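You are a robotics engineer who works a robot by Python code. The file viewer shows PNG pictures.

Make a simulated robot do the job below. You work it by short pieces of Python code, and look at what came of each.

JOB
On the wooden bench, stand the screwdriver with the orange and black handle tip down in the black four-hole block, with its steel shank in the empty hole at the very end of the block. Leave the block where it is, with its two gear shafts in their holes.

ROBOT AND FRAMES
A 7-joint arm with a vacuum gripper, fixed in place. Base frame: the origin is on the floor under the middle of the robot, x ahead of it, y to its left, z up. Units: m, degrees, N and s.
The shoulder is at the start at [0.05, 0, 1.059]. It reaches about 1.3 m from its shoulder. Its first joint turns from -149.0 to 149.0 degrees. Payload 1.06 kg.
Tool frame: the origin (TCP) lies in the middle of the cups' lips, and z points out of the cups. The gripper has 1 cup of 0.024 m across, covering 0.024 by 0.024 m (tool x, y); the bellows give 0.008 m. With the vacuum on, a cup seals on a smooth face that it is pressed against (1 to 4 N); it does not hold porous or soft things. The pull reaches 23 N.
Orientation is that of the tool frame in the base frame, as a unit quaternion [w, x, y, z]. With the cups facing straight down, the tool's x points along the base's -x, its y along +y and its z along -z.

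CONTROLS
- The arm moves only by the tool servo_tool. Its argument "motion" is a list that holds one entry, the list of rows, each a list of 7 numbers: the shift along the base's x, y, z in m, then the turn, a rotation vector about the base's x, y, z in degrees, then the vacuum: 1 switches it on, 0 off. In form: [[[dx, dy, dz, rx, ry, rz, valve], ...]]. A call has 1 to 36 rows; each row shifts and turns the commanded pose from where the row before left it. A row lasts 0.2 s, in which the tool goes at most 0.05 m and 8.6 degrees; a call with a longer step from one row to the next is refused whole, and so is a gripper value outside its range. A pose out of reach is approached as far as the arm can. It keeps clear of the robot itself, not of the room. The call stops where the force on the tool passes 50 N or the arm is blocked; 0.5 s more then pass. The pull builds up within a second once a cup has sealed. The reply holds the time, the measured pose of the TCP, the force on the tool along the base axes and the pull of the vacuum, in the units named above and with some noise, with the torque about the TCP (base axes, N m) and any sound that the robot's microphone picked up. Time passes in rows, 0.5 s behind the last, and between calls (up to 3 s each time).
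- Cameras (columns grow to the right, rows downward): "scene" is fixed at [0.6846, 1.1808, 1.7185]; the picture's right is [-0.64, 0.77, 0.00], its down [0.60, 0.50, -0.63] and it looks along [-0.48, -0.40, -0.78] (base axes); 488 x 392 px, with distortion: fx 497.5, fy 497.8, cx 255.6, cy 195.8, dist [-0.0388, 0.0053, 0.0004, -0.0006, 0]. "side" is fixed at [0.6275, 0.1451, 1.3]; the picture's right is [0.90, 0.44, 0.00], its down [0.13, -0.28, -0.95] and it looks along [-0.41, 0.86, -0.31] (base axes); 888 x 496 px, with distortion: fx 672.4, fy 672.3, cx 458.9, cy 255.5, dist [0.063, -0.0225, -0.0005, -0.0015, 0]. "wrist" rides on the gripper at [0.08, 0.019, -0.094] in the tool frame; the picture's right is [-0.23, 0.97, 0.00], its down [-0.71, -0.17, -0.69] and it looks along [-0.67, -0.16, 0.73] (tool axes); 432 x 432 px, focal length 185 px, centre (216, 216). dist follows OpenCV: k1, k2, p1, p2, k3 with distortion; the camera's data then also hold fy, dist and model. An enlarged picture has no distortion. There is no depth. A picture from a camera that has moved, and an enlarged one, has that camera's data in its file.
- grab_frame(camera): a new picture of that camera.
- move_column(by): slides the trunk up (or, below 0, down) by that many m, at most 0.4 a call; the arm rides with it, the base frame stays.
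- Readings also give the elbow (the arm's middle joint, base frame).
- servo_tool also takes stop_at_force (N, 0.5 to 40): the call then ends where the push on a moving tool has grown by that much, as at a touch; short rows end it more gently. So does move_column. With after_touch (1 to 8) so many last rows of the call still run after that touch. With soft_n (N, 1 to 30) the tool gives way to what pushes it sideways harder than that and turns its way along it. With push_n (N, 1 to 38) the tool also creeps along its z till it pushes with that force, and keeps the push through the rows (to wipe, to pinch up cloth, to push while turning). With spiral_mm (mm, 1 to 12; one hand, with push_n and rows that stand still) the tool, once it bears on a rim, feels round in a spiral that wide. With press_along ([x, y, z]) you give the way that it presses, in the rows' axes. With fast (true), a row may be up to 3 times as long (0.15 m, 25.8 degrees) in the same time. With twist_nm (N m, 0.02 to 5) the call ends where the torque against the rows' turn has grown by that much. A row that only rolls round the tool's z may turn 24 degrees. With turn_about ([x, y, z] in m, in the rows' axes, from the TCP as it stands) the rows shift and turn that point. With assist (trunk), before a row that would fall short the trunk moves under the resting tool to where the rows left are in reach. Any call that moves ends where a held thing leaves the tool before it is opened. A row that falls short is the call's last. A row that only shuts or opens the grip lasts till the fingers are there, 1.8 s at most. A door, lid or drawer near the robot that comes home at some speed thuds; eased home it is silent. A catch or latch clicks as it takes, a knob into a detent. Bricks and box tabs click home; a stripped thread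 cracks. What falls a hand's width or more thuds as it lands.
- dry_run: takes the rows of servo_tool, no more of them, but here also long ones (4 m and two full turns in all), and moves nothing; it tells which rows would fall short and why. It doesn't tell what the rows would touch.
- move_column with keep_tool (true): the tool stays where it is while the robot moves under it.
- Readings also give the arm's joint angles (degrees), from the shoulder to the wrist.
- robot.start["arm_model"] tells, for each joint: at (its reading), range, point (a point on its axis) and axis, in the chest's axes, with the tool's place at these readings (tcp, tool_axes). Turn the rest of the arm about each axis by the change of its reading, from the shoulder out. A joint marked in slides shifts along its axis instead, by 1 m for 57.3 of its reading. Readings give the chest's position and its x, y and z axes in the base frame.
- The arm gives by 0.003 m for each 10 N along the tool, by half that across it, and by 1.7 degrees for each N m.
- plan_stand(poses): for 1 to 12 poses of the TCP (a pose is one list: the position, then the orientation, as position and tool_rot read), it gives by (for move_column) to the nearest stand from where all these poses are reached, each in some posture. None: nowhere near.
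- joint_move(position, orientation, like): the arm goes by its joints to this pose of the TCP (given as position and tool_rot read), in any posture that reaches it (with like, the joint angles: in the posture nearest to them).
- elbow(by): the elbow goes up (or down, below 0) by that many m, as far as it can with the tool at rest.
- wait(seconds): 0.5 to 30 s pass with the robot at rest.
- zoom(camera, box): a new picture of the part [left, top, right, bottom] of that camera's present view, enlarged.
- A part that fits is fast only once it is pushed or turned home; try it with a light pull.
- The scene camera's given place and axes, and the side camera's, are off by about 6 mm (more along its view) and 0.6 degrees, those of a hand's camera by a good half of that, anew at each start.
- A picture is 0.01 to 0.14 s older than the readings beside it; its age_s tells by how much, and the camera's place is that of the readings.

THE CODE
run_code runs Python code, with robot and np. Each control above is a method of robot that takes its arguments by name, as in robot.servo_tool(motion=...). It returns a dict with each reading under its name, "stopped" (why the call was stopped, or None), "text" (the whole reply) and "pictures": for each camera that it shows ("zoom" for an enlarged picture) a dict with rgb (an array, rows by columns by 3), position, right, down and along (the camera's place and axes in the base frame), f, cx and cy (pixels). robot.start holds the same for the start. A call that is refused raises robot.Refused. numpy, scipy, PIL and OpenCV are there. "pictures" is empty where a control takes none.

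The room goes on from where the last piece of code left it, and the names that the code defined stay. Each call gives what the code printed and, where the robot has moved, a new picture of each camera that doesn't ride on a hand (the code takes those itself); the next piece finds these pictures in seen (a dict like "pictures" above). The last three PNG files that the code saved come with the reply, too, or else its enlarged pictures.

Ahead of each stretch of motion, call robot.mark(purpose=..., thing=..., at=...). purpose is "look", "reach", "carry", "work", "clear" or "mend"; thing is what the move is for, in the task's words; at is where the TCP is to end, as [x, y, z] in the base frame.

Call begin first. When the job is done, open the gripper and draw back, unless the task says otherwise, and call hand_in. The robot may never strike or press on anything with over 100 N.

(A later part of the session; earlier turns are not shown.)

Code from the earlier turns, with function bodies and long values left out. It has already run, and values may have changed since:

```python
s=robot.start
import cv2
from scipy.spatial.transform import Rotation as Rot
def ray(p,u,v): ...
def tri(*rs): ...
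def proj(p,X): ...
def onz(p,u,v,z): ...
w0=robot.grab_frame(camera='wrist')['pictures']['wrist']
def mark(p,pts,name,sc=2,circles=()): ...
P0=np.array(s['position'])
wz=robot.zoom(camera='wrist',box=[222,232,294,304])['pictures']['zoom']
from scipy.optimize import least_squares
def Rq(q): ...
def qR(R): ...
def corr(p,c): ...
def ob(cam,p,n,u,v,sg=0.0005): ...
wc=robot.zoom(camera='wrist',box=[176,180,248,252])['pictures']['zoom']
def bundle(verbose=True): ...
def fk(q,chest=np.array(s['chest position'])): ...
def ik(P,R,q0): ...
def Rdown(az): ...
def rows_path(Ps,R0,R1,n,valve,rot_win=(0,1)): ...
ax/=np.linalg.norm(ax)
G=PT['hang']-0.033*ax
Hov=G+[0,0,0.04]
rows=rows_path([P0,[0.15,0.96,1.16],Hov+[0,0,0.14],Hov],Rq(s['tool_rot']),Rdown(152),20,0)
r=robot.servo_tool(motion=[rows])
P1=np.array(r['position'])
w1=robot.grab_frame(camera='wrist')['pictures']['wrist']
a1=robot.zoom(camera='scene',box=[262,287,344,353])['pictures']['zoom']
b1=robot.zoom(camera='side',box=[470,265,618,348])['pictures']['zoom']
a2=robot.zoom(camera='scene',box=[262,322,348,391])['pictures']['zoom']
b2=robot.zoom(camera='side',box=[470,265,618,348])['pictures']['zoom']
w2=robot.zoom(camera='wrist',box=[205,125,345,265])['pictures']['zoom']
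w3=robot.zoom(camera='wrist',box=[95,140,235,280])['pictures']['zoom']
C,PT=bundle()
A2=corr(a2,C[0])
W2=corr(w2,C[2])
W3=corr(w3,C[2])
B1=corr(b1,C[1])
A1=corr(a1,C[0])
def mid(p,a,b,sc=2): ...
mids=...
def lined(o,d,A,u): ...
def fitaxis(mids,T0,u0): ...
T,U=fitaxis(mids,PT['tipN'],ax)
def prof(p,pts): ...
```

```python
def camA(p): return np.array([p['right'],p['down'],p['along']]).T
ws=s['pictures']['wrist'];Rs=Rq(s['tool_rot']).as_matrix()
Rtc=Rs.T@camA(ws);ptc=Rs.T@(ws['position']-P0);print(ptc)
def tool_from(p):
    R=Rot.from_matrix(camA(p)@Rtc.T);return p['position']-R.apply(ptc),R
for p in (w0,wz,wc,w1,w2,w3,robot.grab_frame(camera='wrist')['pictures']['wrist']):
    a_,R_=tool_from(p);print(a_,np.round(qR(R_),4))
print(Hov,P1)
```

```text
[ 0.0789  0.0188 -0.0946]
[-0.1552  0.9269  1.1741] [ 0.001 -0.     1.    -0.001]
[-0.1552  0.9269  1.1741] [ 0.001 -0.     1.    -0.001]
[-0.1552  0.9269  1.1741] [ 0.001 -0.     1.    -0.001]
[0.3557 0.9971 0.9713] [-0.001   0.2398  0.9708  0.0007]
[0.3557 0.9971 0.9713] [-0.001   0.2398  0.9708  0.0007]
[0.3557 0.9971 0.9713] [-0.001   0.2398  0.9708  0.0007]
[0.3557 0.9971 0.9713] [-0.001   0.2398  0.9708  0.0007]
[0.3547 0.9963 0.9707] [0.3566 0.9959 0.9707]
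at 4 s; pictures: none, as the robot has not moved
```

```python
N=np.array([0,0,1.])-U*U[2];N/=np.linalg.norm(N)
TG=0.161
G=T+U*TG+N*0.016
Rg=Rot.from_rotvec(np.cross([0,0,1.],N))*Rdown(152)
Pre=G+N*0.010
Pc=np.array([0.3560,0.9962,0.9709])
rows=rows_path([Pc,G+N*0.04,Pre],Rdown(152),Rg,6,0)
robot.mark(purpose='reach',thing='screwdriver with the orange and black handle',at=[float(x) for x in G])
r=robot.servo_tool(motion=[rows]);print(r['text'],Pre)
P2=np.array(r['position'])
w4=robot.zoom(camera='wrist',box=[130,130,300,300])['pictures']['zoom']
a3=robot.zoom(camera='scene',box=[262,322,348,391])['pictures']['zoom']
b3=robot.zoom(camera='side',box=[470,265,618,348])['pictures']['zoom']
axp=[T+U*t for t in (0,0.1,0.13,0.19)]
mark(corr(a3,C[0]),[P2,G]+axp,'a.png',2,[(Pre,N,0.012)]);mark(corr(b3,C[1]),[P2,G]+axp,'b.png',1,[(Pre,N,0.012)]);mark(corr(w4,C[2]),[G,PT['hangN']]+axp,'w.png',2,[(Pre,N,0.012)])
```

```text
clock: 6.2
position: [0.402, 1.0372, 0.939]
tool_rot: [0.016, 0.242, 0.97, 0.025]
ft_force: [-0.4, 0.4, -0.4]
torque: [-0.02, 0.02, 0.0]
pull: 0.1
joint angles: [-71.5, 93.9, 17.4, 17.4, -1.5, -90.8, 99.4]
elbow: [0.3623, 0.9342, 1.1271]
joints allow a turn about the tool's z of: [70.0, -270.0]
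trunk travel left (down, up): [-0.554, 0.156]
chest position: [-0.0003, 0.0004, 1.0595]
chest axes: [[1.0, 0.0, 0.0], [0.0, 1.0, -0.0003], [0.0, 0.0003, 1.0]] [0.4031 1.0357 0.9402]
at 6 s; pictures: scene, side, a.png, b.png, w.png
```

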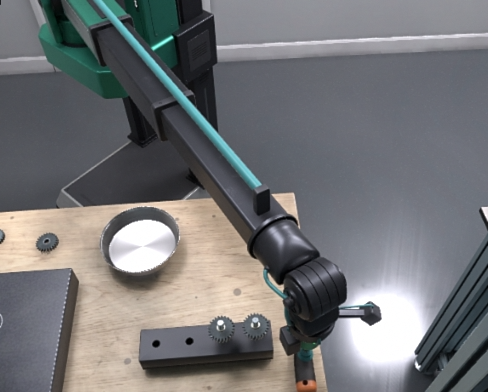

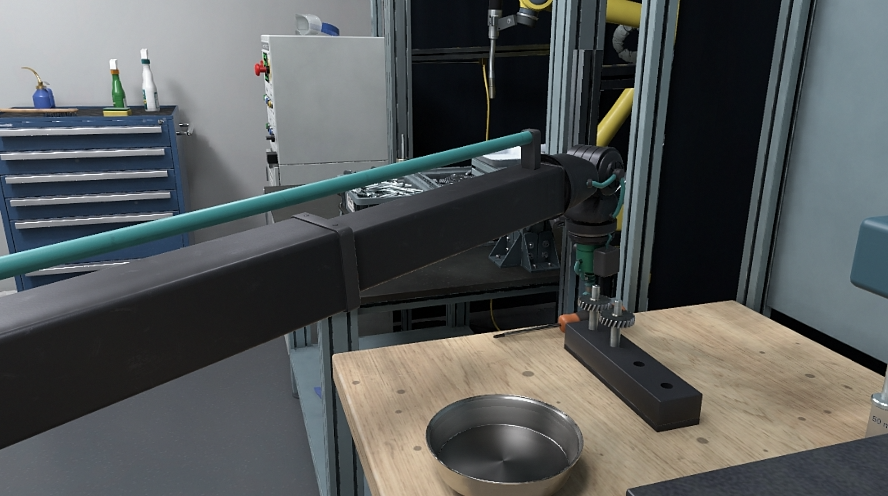

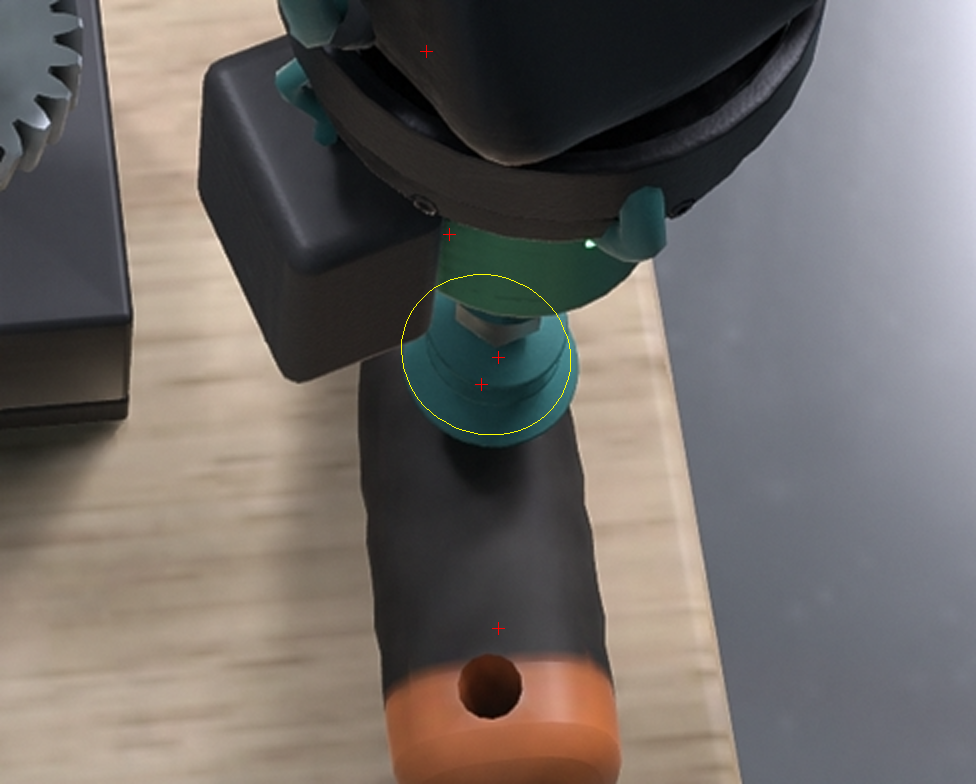

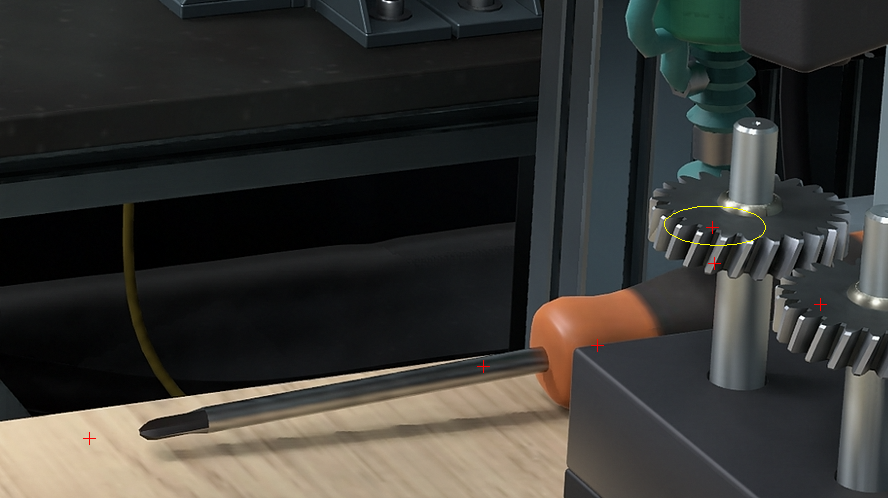

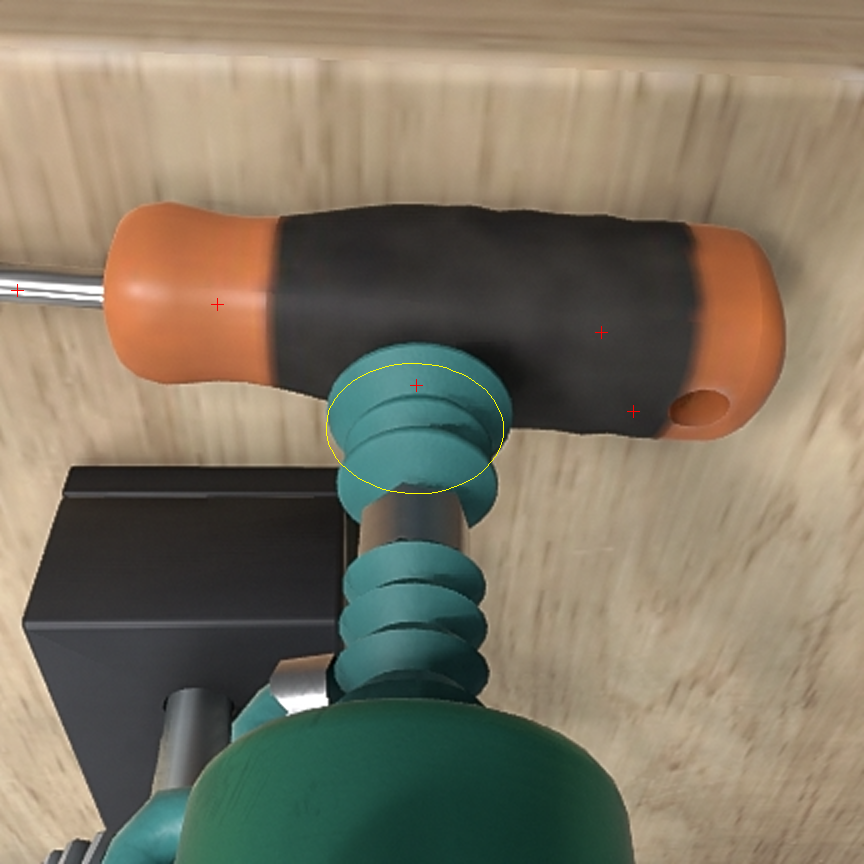

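```python
r=robot.wait(seconds=1.0);print(r['text'])
w5=robot.zoom(camera='wrist',box=[130,130,300,300])['pictures']['zoom']
a4=robot.zoom(camera='scene',box=[262,322,348,391])['pictures']['zoom']
b4=robot.zoom(camera='side',box=[470,265,618,348])['pictures']['zoom']
print(tool_from(w4)[0],tool_from(w5)[0])
mark(corr(a4,C[0]),[G]+axp,'a.png',2,[(Pre,N,0.012)]);mark(corr(b4,C[1]),[G]+axp,'b.png',1,[(Pre,N,0.012)]);mark(corr(w5,C[2]),[G,PT['hangN']]+axp,'w.png',2,[(Pre,N,0.012)])
```

```text
clock: 7.2
position: [0.4018, 1.0371, 0.9392]
tool_rot: [0.016, 0.242, 0.97, 0.025]
ft_force: [-1.0, -0.5, 0.4]
mean force: [0.18, -0.04, -0.05]
torque: [0.05, -0.03, 0.01]
pull: 0.2
joint angles: [-71.5, 93.9, 17.4, 17.4, -1.5, -90.8, 99.4]
elbow: [0.3623, 0.9342, 1.1271]
trunk travel left (down, up): [-0.554, 0.156]
chest position: [-0.0003, 0.0003, 1.0595]
chest axes: [[1.0, 0.0, 0.0], [0.0, 1.0, -0.0002], [0.0, 0.0002, 1.0]]
[0.4022 1.0379 0.9393] [0.402  1.0377 0.9395]
at 7 s; pictures: scene, side, a.png, b.png, w.png
```

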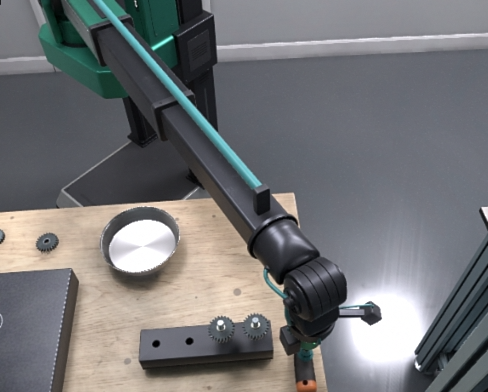

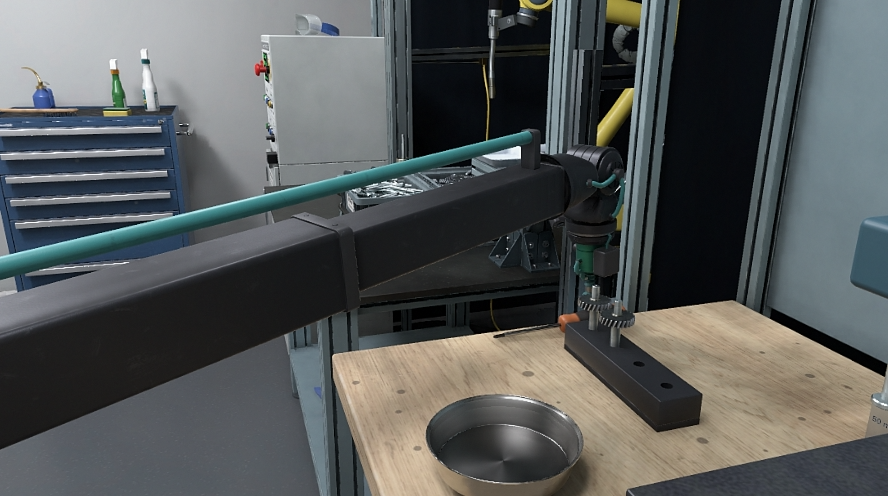

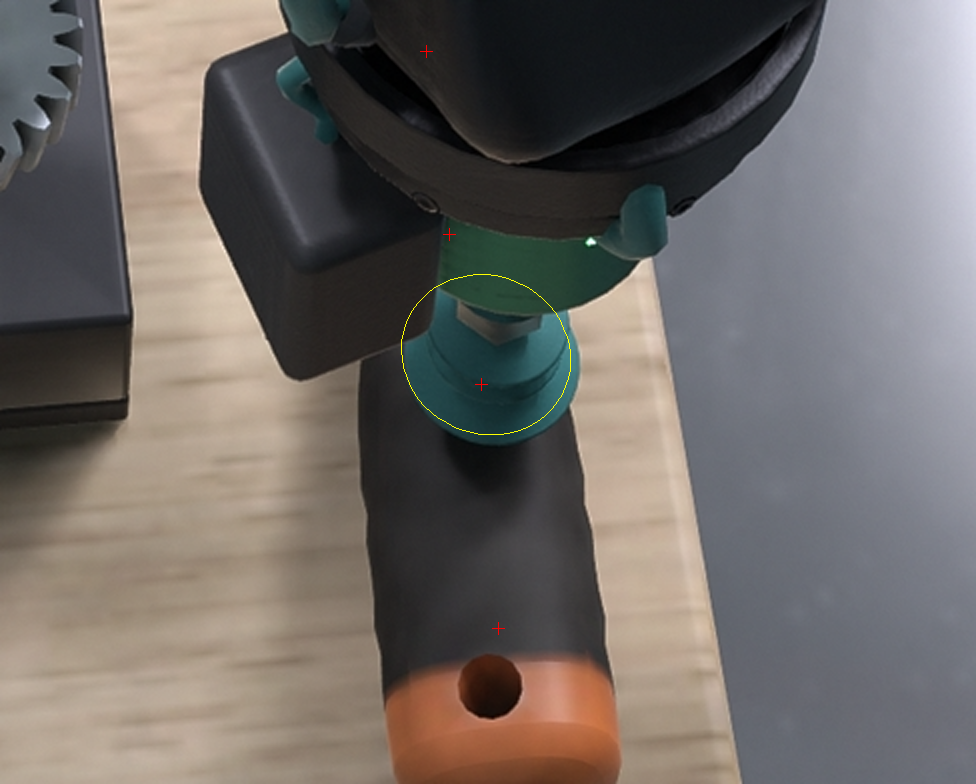

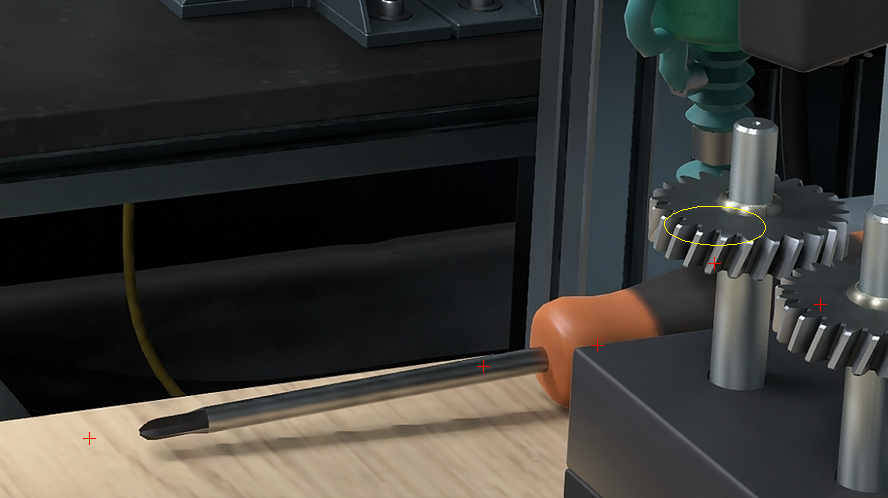

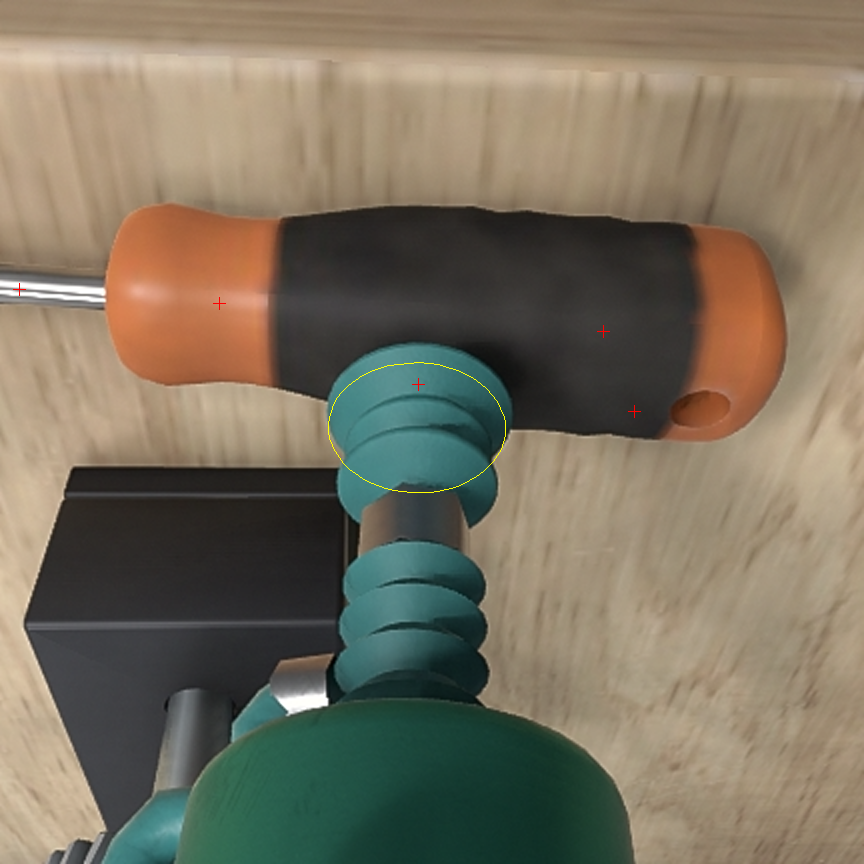

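```python
A4=corr(a4,C[0]);B4=corr(b4,C[1]);W5=corr(w5,C[2])
mids=[mid(A4,(360,470),(583,480)),mid(A4,(366,540),(588,526)),mid(A4,(374,625),(603,612)),mid(A4,(387,730),(619,716)),
      mid(W5,(172,203),(168,385)),mid(W5,(285,217),(279,387)),mid(W5,(540,212),(534,430)),mid(W5,(670,222),(662,438)),mid(W5,(60,273),(58,308)),
      mid(B4,(207,408),(209,432),1),mid(B4,(528,349),(531,374),1)]
T2,U2=fitaxis(mids,T+U*0.012,U)
o,d=ray(B4,139,431);T2=T2+U2*np.linalg.lstsq(np.c_[U2,-d],o-T2,rcond=None)[0][0]
print(T2,U2)
N=np.array([0,0,1.])-U2*U2[2];N/=np.linalg.norm(N)
G2=T2+U2*0.159+N*0.016
cup=onz(A4,493/2,362/2,0.9394);print('cup seen',cup,'G2',G2)
Pc=(cup+np.array([0.4020,1.0372,0.9393]))/2
dl=G2-Pc;dn=dl@N;lat=dl-dn*N;print(dl,dn,lat)
assert np.linalg.norm(lat)<0.014
rows=[[*(lat*0.5-N*0.002),0,0,0,0],[*(lat*0.5-N*0.002),0,0,0,1]]+[[*(-N*0.002),0,0,0,1]]*8
rows=[[float(x) for x in w] for w in rows]
robot.mark(purpose='reach',thing='screwdriver with the orange and black handle',at=[float(x) for x in G2])
r=robot.servo_tool(motion=[rows],stop_at_force=3.5);print(r['text'])
w6=robot.zoom(camera='wrist',box=[130,130,300,300])['pictures']['zoom']
a5=robot.zoom(camera='scene',box=[262,322,348,391])['pictures']['zoom']
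mark(corr(a5,C[0]),[G2],'a.png',2);mark(corr(w6,C[2]),[G2],'w.png',2)
```

```text
res mm [-0.17 -0.35 -0.15  0.16  0.25  0.27  0.05  0.1  -0.24 -0.23  0.57]
[0.2965 0.935  0.9045] [0.7294 0.6821 0.052 ]
cup seen [0.4032 1.0371 0.9394] G2 [0.4119 1.0429 0.9288]
[ 0.0093  0.0057 -0.0106] -0.011097168029078154 [0.0088 0.0053 0.0005]
clock: 9.5
position: [0.4123, 1.0438, 0.9293]
tool_rot: [0.016, 0.242, 0.97, 0.026]
ft_force: [-0.9, 1.2, 0.8]
torque: [0.07, 0.0, -0.04]
pull: 23.2
joint angles: [-71.1, 93.3, 17.6, 17.6, -1.5, -90.2, 99.1]
elbow: [0.3698, 0.9396, 1.117]
joints allow a turn about the tool's z of: [70.0, -270.0]
trunk travel left (down, up): [-0.555, 0.155]
chest position: [-0.0004, 0.0002, 1.0594]
chest axes: [[1.0, 0.0, 0.0001], [0.0, 1.0, -0.0001], [-0.0001, 0.0001, 1.0]]
stopped in row 9: the force on the tool changed by as much as was asked; the commanded pose now lies on the row's line, as far along as the tool got
at 9 s; pictures: scene, side, a.png, w.png
```

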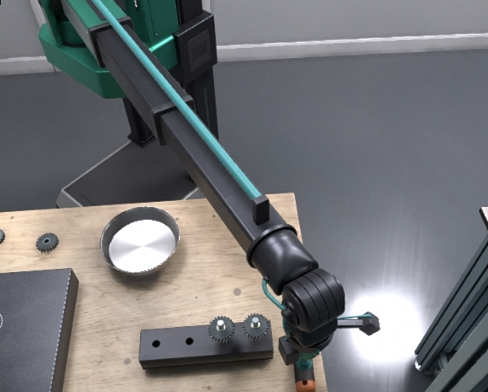

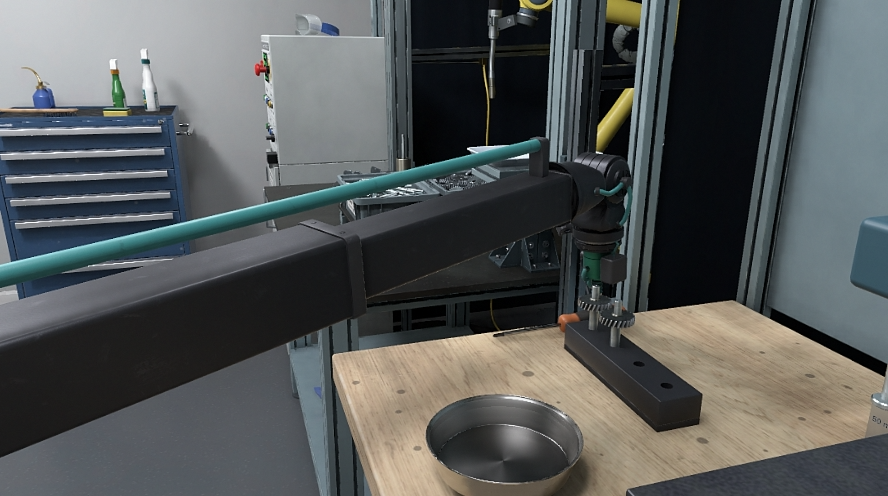

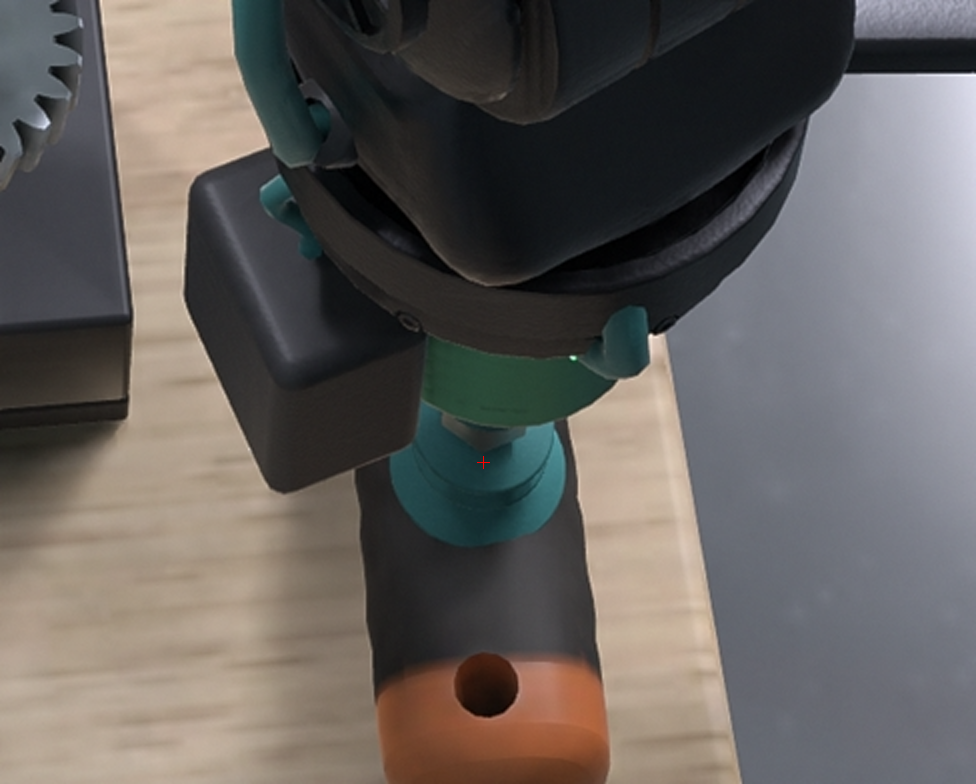

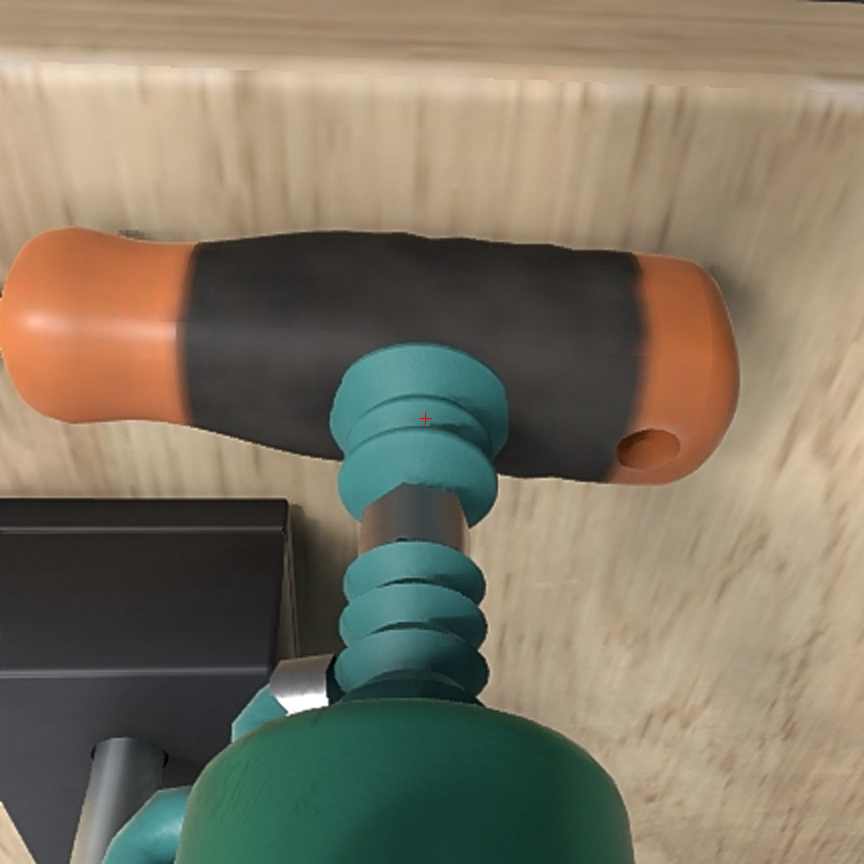

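```python
Pg=np.array(r['position']);Rgm=Rq(r['tool_rot'])
b5=robot.zoom(camera='side',box=[470,265,618,348])['pictures']['zoom']
w7=robot.grab_frame(camera='wrist')['pictures']['wrist']
mark(corr(b5,C[1]),[T2],'b.png',1);mark(corr(w7,C[2]),[T2+U2*t for t in (0,0.03,0.06,0.09)],'w.png',2)
tipT=Rgm.inv().apply(T2-Pg);uT=Rgm.inv().apply(U2)
axr=np.cross(U2,[0,0,1.]);Rf=Rot.from_euler('z',-2,degrees=True)*Rot.from_rotvec(axr/np.linalg.norm(axr)*np.arccos(U2[2]))*Rgm
H=PT['H'];Pf=H+[0,0,0.03]-Rf.apply(tipT);print(Pf,Rf.apply([0,0,1]))
rows=rows_path([Pg,Pg+[-0.005,0.0,0.20],Pf+[-0.04,0.06,0.10],Pf],Rgm,Rf,28,1,rot_win=(0.2,1))
P=Pg.copy();R=Rgm;q=np.array(r['joint angles'])
for i,w in enumerate(rows):
    P=P+w[:3];R=Rot.from_rotvec(np.radians(w[3:6]))*R;q=ik(P,R,q)
    pts=np.array([P+R.apply(tipT+uT*t) for t in np.linspace(0,0.21,22)])
    cl=min(np.min(np.hypot(np.maximum(np.linalg.norm(pts[:,:2]-PT[n][:2],axis=1)-0.022,0),np.maximum(pts[:,2]-0.998,0))) for n in('s1','s2'))
    print(i,P.round(3),pts[0].round(3),round(cl,3),q.round(0),round(np.linalg.norm(w[3:6]),1))
print(robot.dry_run(motion=[rows])['text'])
```

```text
[0.5327 0.8308 1.1274] [0.7529 0.6581 0.009 ]
0 [0.412 1.044 0.931] [0.296 0.935 0.906] 0.055 [-71.  93.  18.  18.  -2. -90.  99.] 0.0
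1 [0.412 1.044 0.935] [0.296 0.935 0.911] 0.055 [-71.  94.  18.  18.  -2. -90.  99.] 0.0
2 [0.412 1.044 0.942] [0.296 0.935 0.918] 0.055 [-71.  94.  18.  18.  -2. -91.  99.] 0.0
3 [0.412 1.043 0.952] [0.296 0.934 0.927] 0.054 [-71.  94.  18.  18.  -2. -91.  99.] 0.0
4 [0.412 1.042 0.964] [0.297 0.933 0.939] 0.054 [-71.  95.  18.  18.  -2. -92.  99.] 0.0
5 [0.413 1.041 0.978] [0.297 0.932 0.953] 0.052 [-71.  96.  18.  18.  -2. -93.  99.] 0.1
6 [0.414 1.038 0.993] [0.298 0.93  0.966] 0.05 [-71.  97.  18.  18.  -2. -93.  99.] 0.9
7 [0.415 1.035 1.01 ] [0.301 0.927 0.977] 0.046 [-71.  97.  17.  17.  -3. -92.  99.] 1.8
8 [0.418 1.03  1.028] [0.304 0.924 0.988] 0.042 [-71.  98.  17.  17.  -4. -91.  99.] 2.6
9 [0.421 1.024 1.046] [0.309 0.919 0.997] 0.041 [-71.  99.  17.  17.  -6. -89.  99.] 3.3
10 [0.425 1.016 1.065] [0.315 0.914 1.006] 0.045 [-71. 100.  16.  16.  -8. -86.  99.] 4.0
11 [0.43  1.007 1.083] [0.324 0.908 1.012] 0.051 [-71. 101.  16.  16. -10. -83.  99.] 4.5
12 [0.436 0.996 1.101] [0.335 0.902 1.018] 0.057 [-71. 102.  15.  15. -12. -80.  99.] 5.0
13 [0.442 0.983 1.117] [0.348 0.895 1.022] 0.062 [-71. 103.  15.  15. -15. -76. 100.] 5.3
14 [0.45  0.969 1.132] [0.363 0.888 1.025] 0.065 [-71. 104.  14.  14. -18. -71. 100.] 5.6
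15 [0.459 0.954 1.145] [0.379 0.881 1.026] 0.067 [-70. 104.  13.  13. -20. -67. 101.] 5.7
16 [0.468 0.938 1.155] [0.398 0.873 1.026] 0.065 [-70. 104.  13.  13. -23. -62. 102.] 5.8
17 [0.478 0.921 1.163] [0.417 0.865 1.024] 0.057 [-69. 104.  12.  12. -27. -56. 103.] 5.8
18 [0.487 0.905 1.166] [0.438 0.858 1.021] 0.05 [-68. 103.  11.  11. -30. -51. 105.] 5.7
19 [0.497 0.889 1.167] [0.457 0.852 1.015] 0.048 [-68. 103.  11.  11. -34. -45. 108.] 5.5
20 [0.505 0.874 1.164] [0.476 0.847 1.008] 0.05 [-67. 102.  10.  10. -39. -40. 112.] 5.2
21 [0.513 0.862 1.158] [0.494 0.843 1.   ] 0.057 [-66. 100.  10.  10. -45. -35. 117.] 4.8
22 [0.519 0.851 1.152] [0.509 0.841 0.991] 0.064 [-66.  99.   9.   9. -52. -31. 123.] 4.3
23 [0.524 0.843 1.144] [0.522 0.84  0.983] 0.072 [-65.  98.   9.   9. -59. -28. 130.] 3.7
24 [0.528 0.838 1.138] [0.532 0.84  0.977] 0.078 [-65.  97.   9.   9. -67. -26. 137.] 3.1
25 [0.531 0.834 1.132] [0.539 0.841 0.972] 0.082 [-65.  96.   9.   9. -74. -24. 144.] 2.3
26 [0.532 0.832 1.129] [0.544 0.841 0.968] 0.085 [-64.  95.   9.   9. -78. -24. 148.] 1.5
27 [0.533 0.831 1.127] [0.545 0.841 0.967] 0.086 [-64.  95.   9.   9. -80. -24. 150.] 0.5
every row is in reach
at 9 s; pictures: scene, side, b.png, w.png
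```

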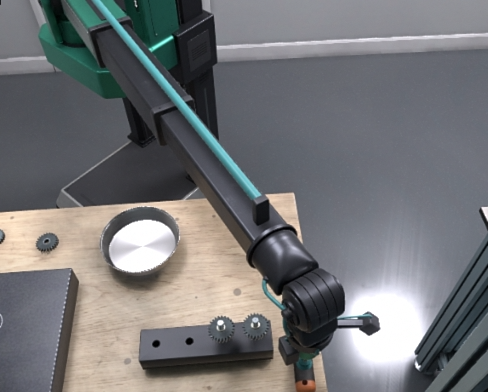

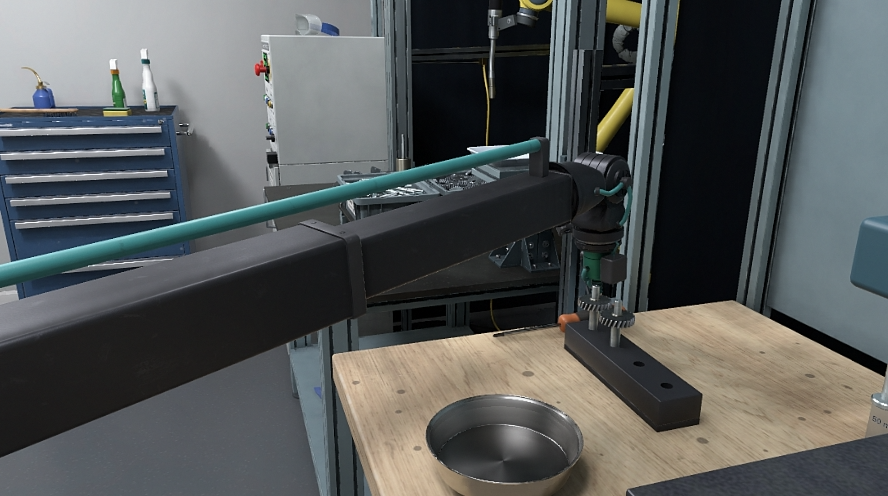

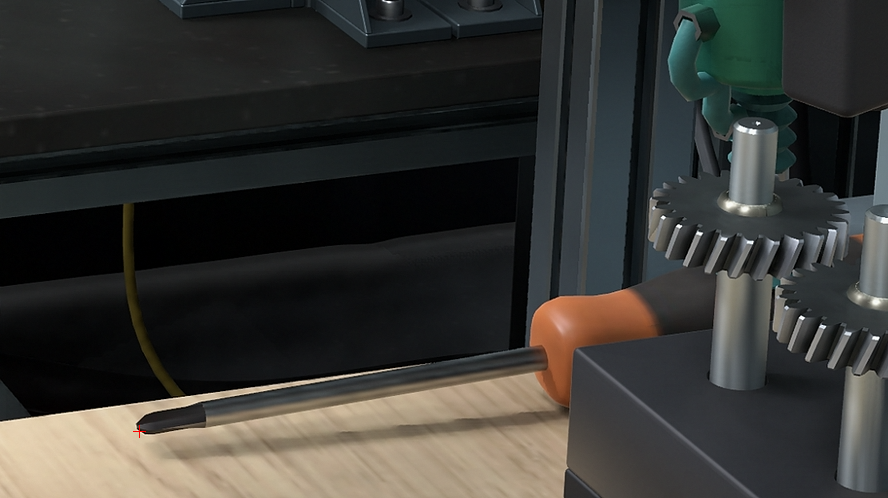

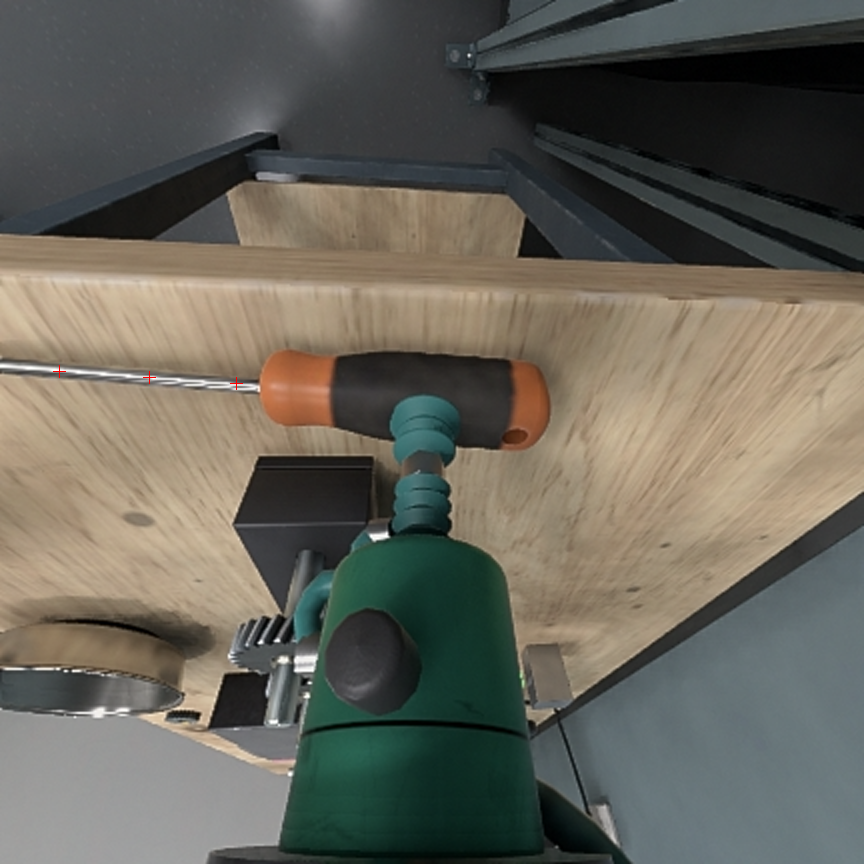

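```python
robot.mark(purpose='carry',thing='screwdriver with the orange and black handle',at=[float(x) for x in Pf])
r=robot.servo_tool(motion=[rows]);print(r['text'])
P3=np.array(r['position']);R3=Rq(r['tool_rot'])
a6=robot.zoom(camera='scene',box=[96,305,184,376])['pictures']['zoom']
b6=robot.zoom(camera='side',box=[540,260,810,411])['pictures']['zoom']
w8=robot.grab_frame(camera='wrist')['pictures']['wrist']
pp=[P3+R3.apply(tipT+uT*t) for t in (0,0.03,0.06,0.09)]
mark(corr(a6,C[0]),pp+[H],'a.png',2);mark(corr(b6,C[1]),pp+[H],'b.png',2);mark(corr(w8,C[2]),pp,'w.png',2)
```

```text
clock: 15.4
position: [0.5324, 0.8284, 1.1273]
tool_rot: [0.396, 0.18, 0.68, 0.59]
ft_force: [-0.2, -0.1, -0.8]
torque: [-0.04, 0.01, 0.0]
pull: 23.3
joint angles: [-64.3, 94.8, 8.6, 8.6, -80.2, -23.3, 150.1]
elbow: [0.3418, 0.61, 1.1162]
joints allow a turn about the tool's z of: [20.0, -320.0]
trunk travel left (down, up): [-0.555, 0.155]
chest position: [-0.0003, 0.0002, 1.0595]
chest axes: [[1.0, 0.0, 0.0], [0.0, 1.0, -0.0001], [0.0, 0.0001, 1.0]]
at 15 s; pictures: scene, side, a.png, b.png, w.png
```

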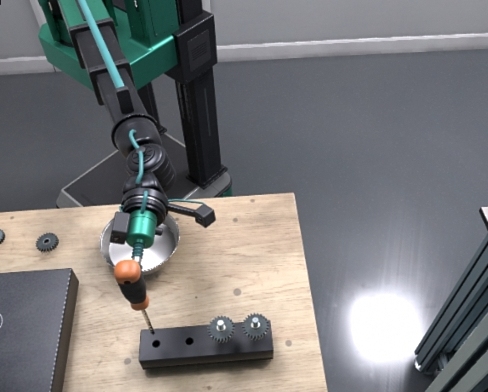

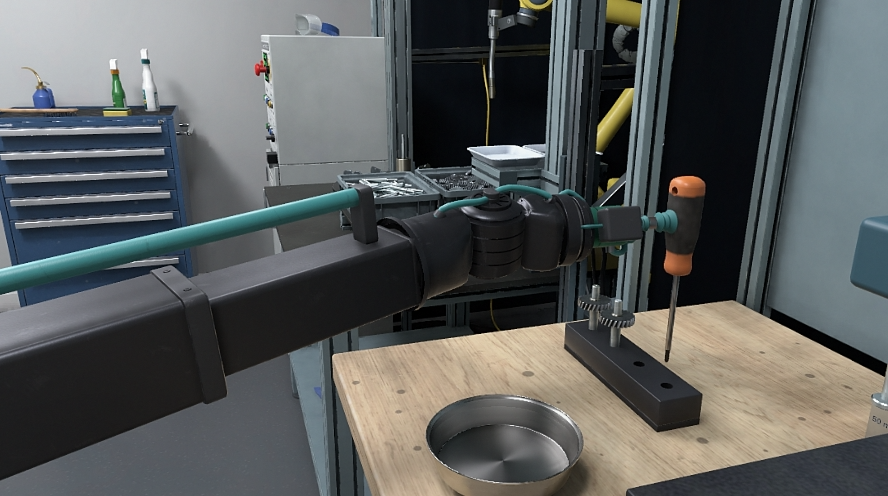

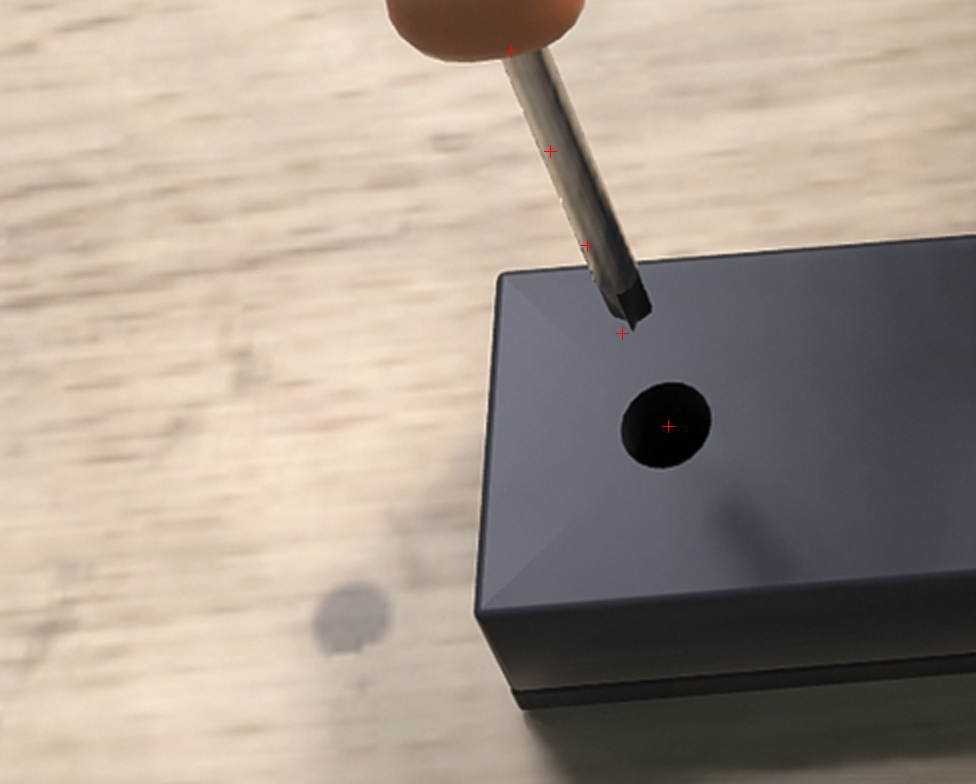

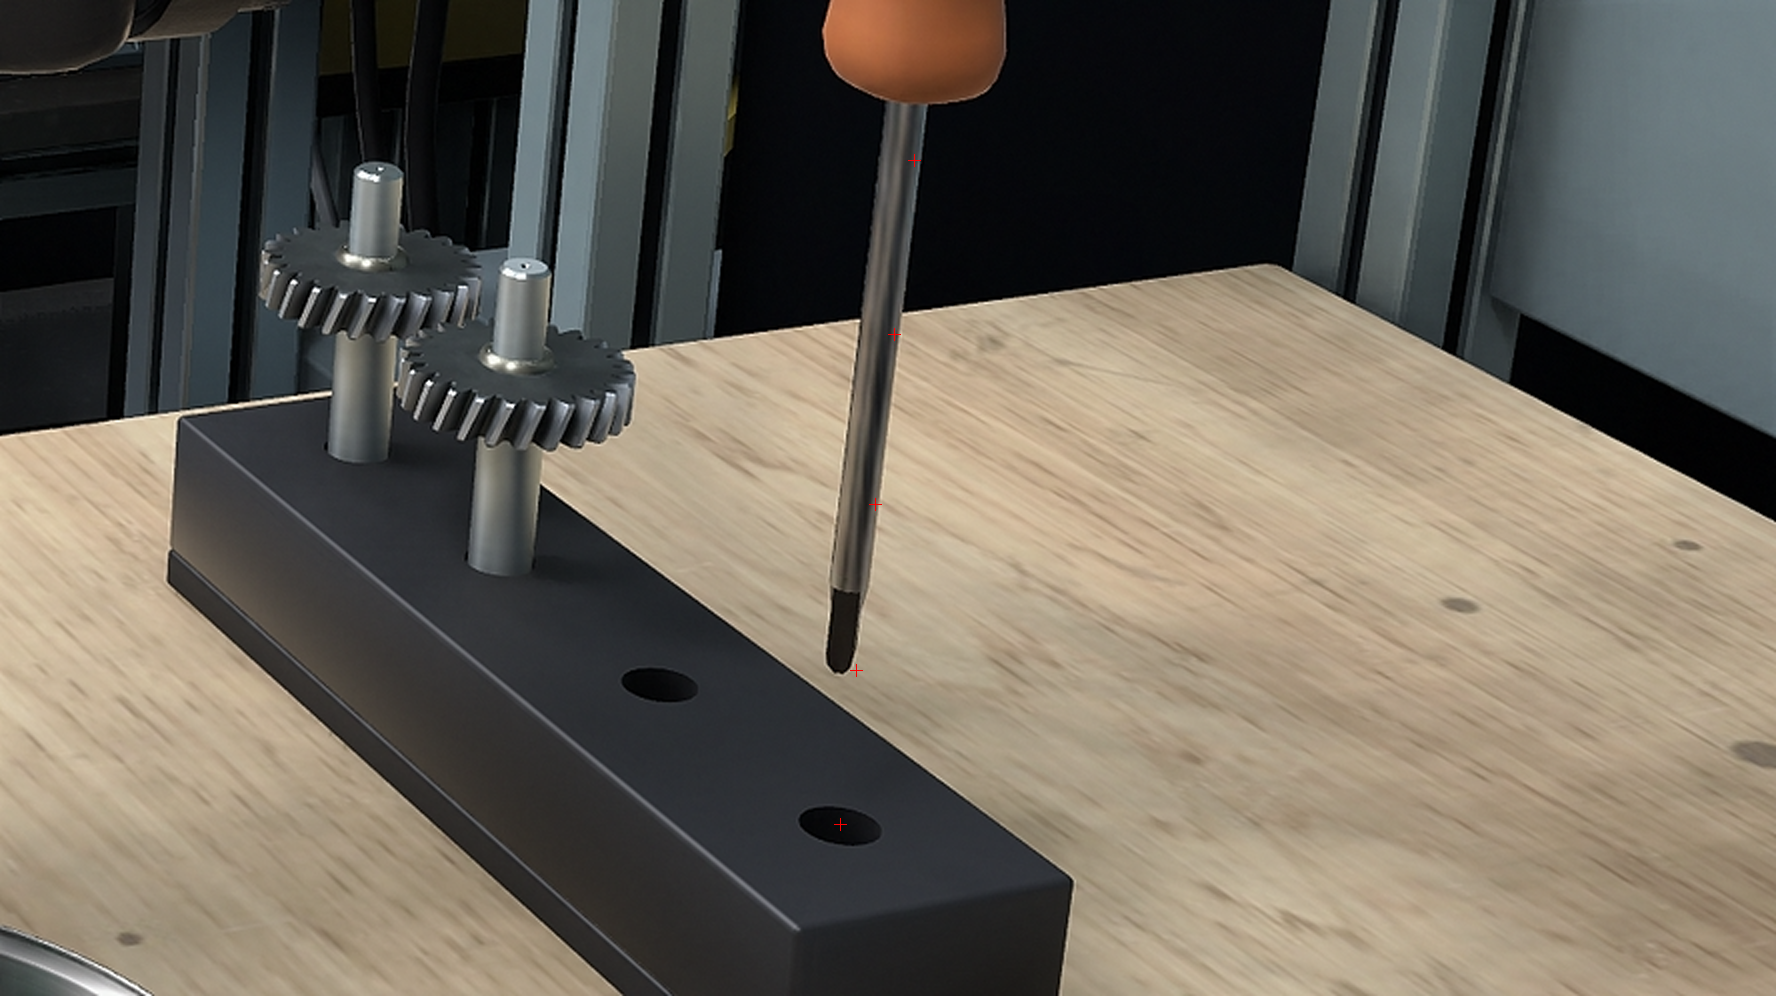

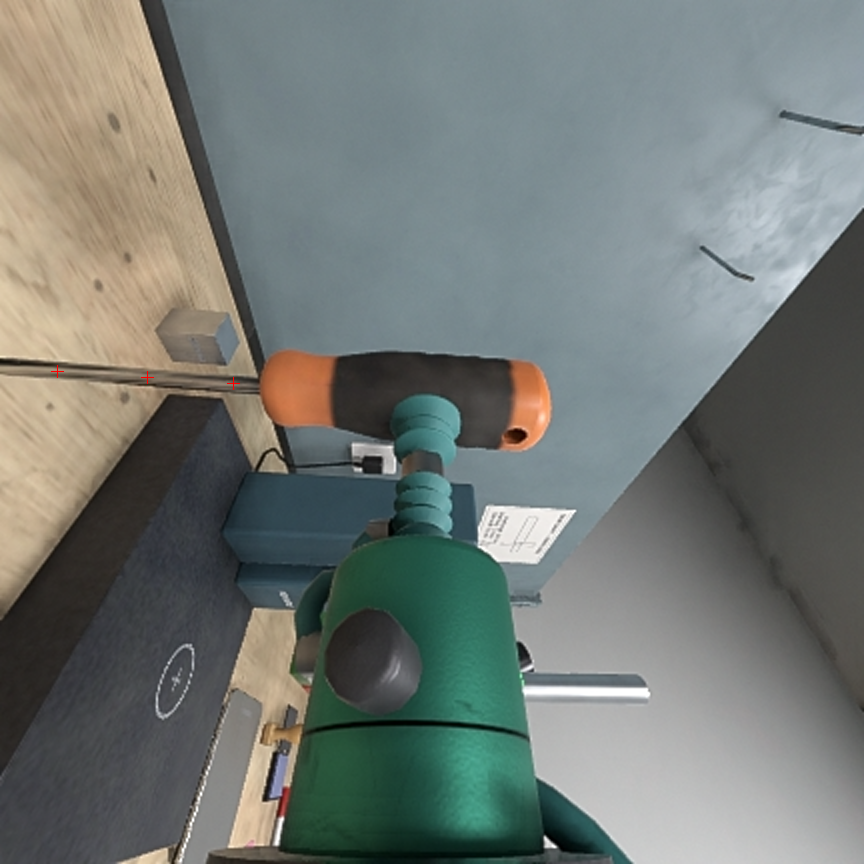

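```python
A6=corr(a6,C[0]);B6=corr(b6,C[1])
Hn,e=tri(ray(A6,666/2,425/2),ray(B6,840/2,826/2));print('hole',Hn,e)
tp,e=tri(ray(A6,633/2,324/2),ray(B6,839/2,673/2));print('tip',tp,e)
mids=[mid(A6,(506,68),(550,51)),mid(A6,(586,262),(630,246)),mid(B6,(885,108),(927,111)),mid(B6,(831,586),(870,590))]
T3,U3=fitaxis(mids,tp,np.array([0,0,1.]));print(T3,U3,Hn-T3)
print('hole dia',np.linalg.norm(onz(B6,799/2,824/2,Hn[2])-onz(B6,882/2,829/2,Hn[2])))
```

```text
hole [0.5455 0.8409 0.9373] [0.0001, 0.0001]
tip [0.5431 0.8384 0.9663] [0.0002, 0.0002]
res mm [ 0. -0. -0.  0.]
[0.5431 0.839  0.9663] [ 0.002  -0.0083  1.    ] [ 0.0024  0.0019 -0.029 ]
hole dia 0.01362708840140828
at 15 s; pictures: none, as the robot has not moved
```

```python
dxy=(Hn-T3)[:2]
dz=[0.003,0.0045,0.0045,0.0045,0.005,0.005,0.005,0.004,0.004,0.003,0.003,0.0025,0.002,0.002,0.0015,0.0015,0.001,0.001]+[0.0007]*18
fr=[0.25,0.35,0.25,0.15]+[0]*32
rows=[[float(dxy[0]*f),float(dxy[1]*f),-d,0,0,0,1] for d,f in zip(dz,fr)];print(sum(dz))
robot.mark(purpose='carry',thing='screwdriver, shank into the empty hole at the end of the block',at=[float(P3[0]+dxy[0]),float(P3[1]+dxy[1]),float(P3[2]-0.062)])
r=robot.servo_tool(motion=[rows],stop_at_force=3.0);print(r['text'])
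P4=np.array(r['position']);R4=Rq(r['tool_rot']);print('depth',Hn[2]-(T3[2]+P4[2]-P3[2]))
a7=robot.zoom(camera='scene',box=[96,305,184,376])['pictures']['zoom']
b7=robot.zoom(camera='side',box=[490,220,870,432])['pictures']['zoom']
w9=robot.grab_frame(camera='wrist')['pictures']['wrist']
mark(corr(a7,C[0]),[Hn],'a.png',2);mark(corr(b7,C[1]),[Hn],'b.png',2);mark(corr(w9,C[2]),[],'w.png',2)
```

```text
0.0696
clock: 20.7
position: [0.5344, 0.8301, 1.0678]
tool_rot: [0.396, 0.18, 0.68, 0.59]
ft_force: [0.1, 0.1, 0.2]
torque: [0.01, 0.01, 0.01]
pull: 22.8
joint angles: [-64.2, 90.4, 8.6, 8.6, -90.5, -22.9, 161.2]
elbow: [0.3457, 0.6097, 1.064]
joints allow a turn about the tool's z of: [10.0, -330.0]
trunk travel left (down, up): [-0.555, 0.155]
chest position: [-0.0004, 0.0001, 1.0595]
chest axes: [[1.0, 0.0, 0.0001], [0.0, 1.0, 0.0], [-0.0001, 0.0, 1.0]]
stopped in row 24: the force on the tool changed by as much as was asked; the commanded pose now lies on the row's line, as far along as the tool got
depth 0.030517789200556922
at 21 s; pictures: scene, side, a.png, b.png, w.png
```

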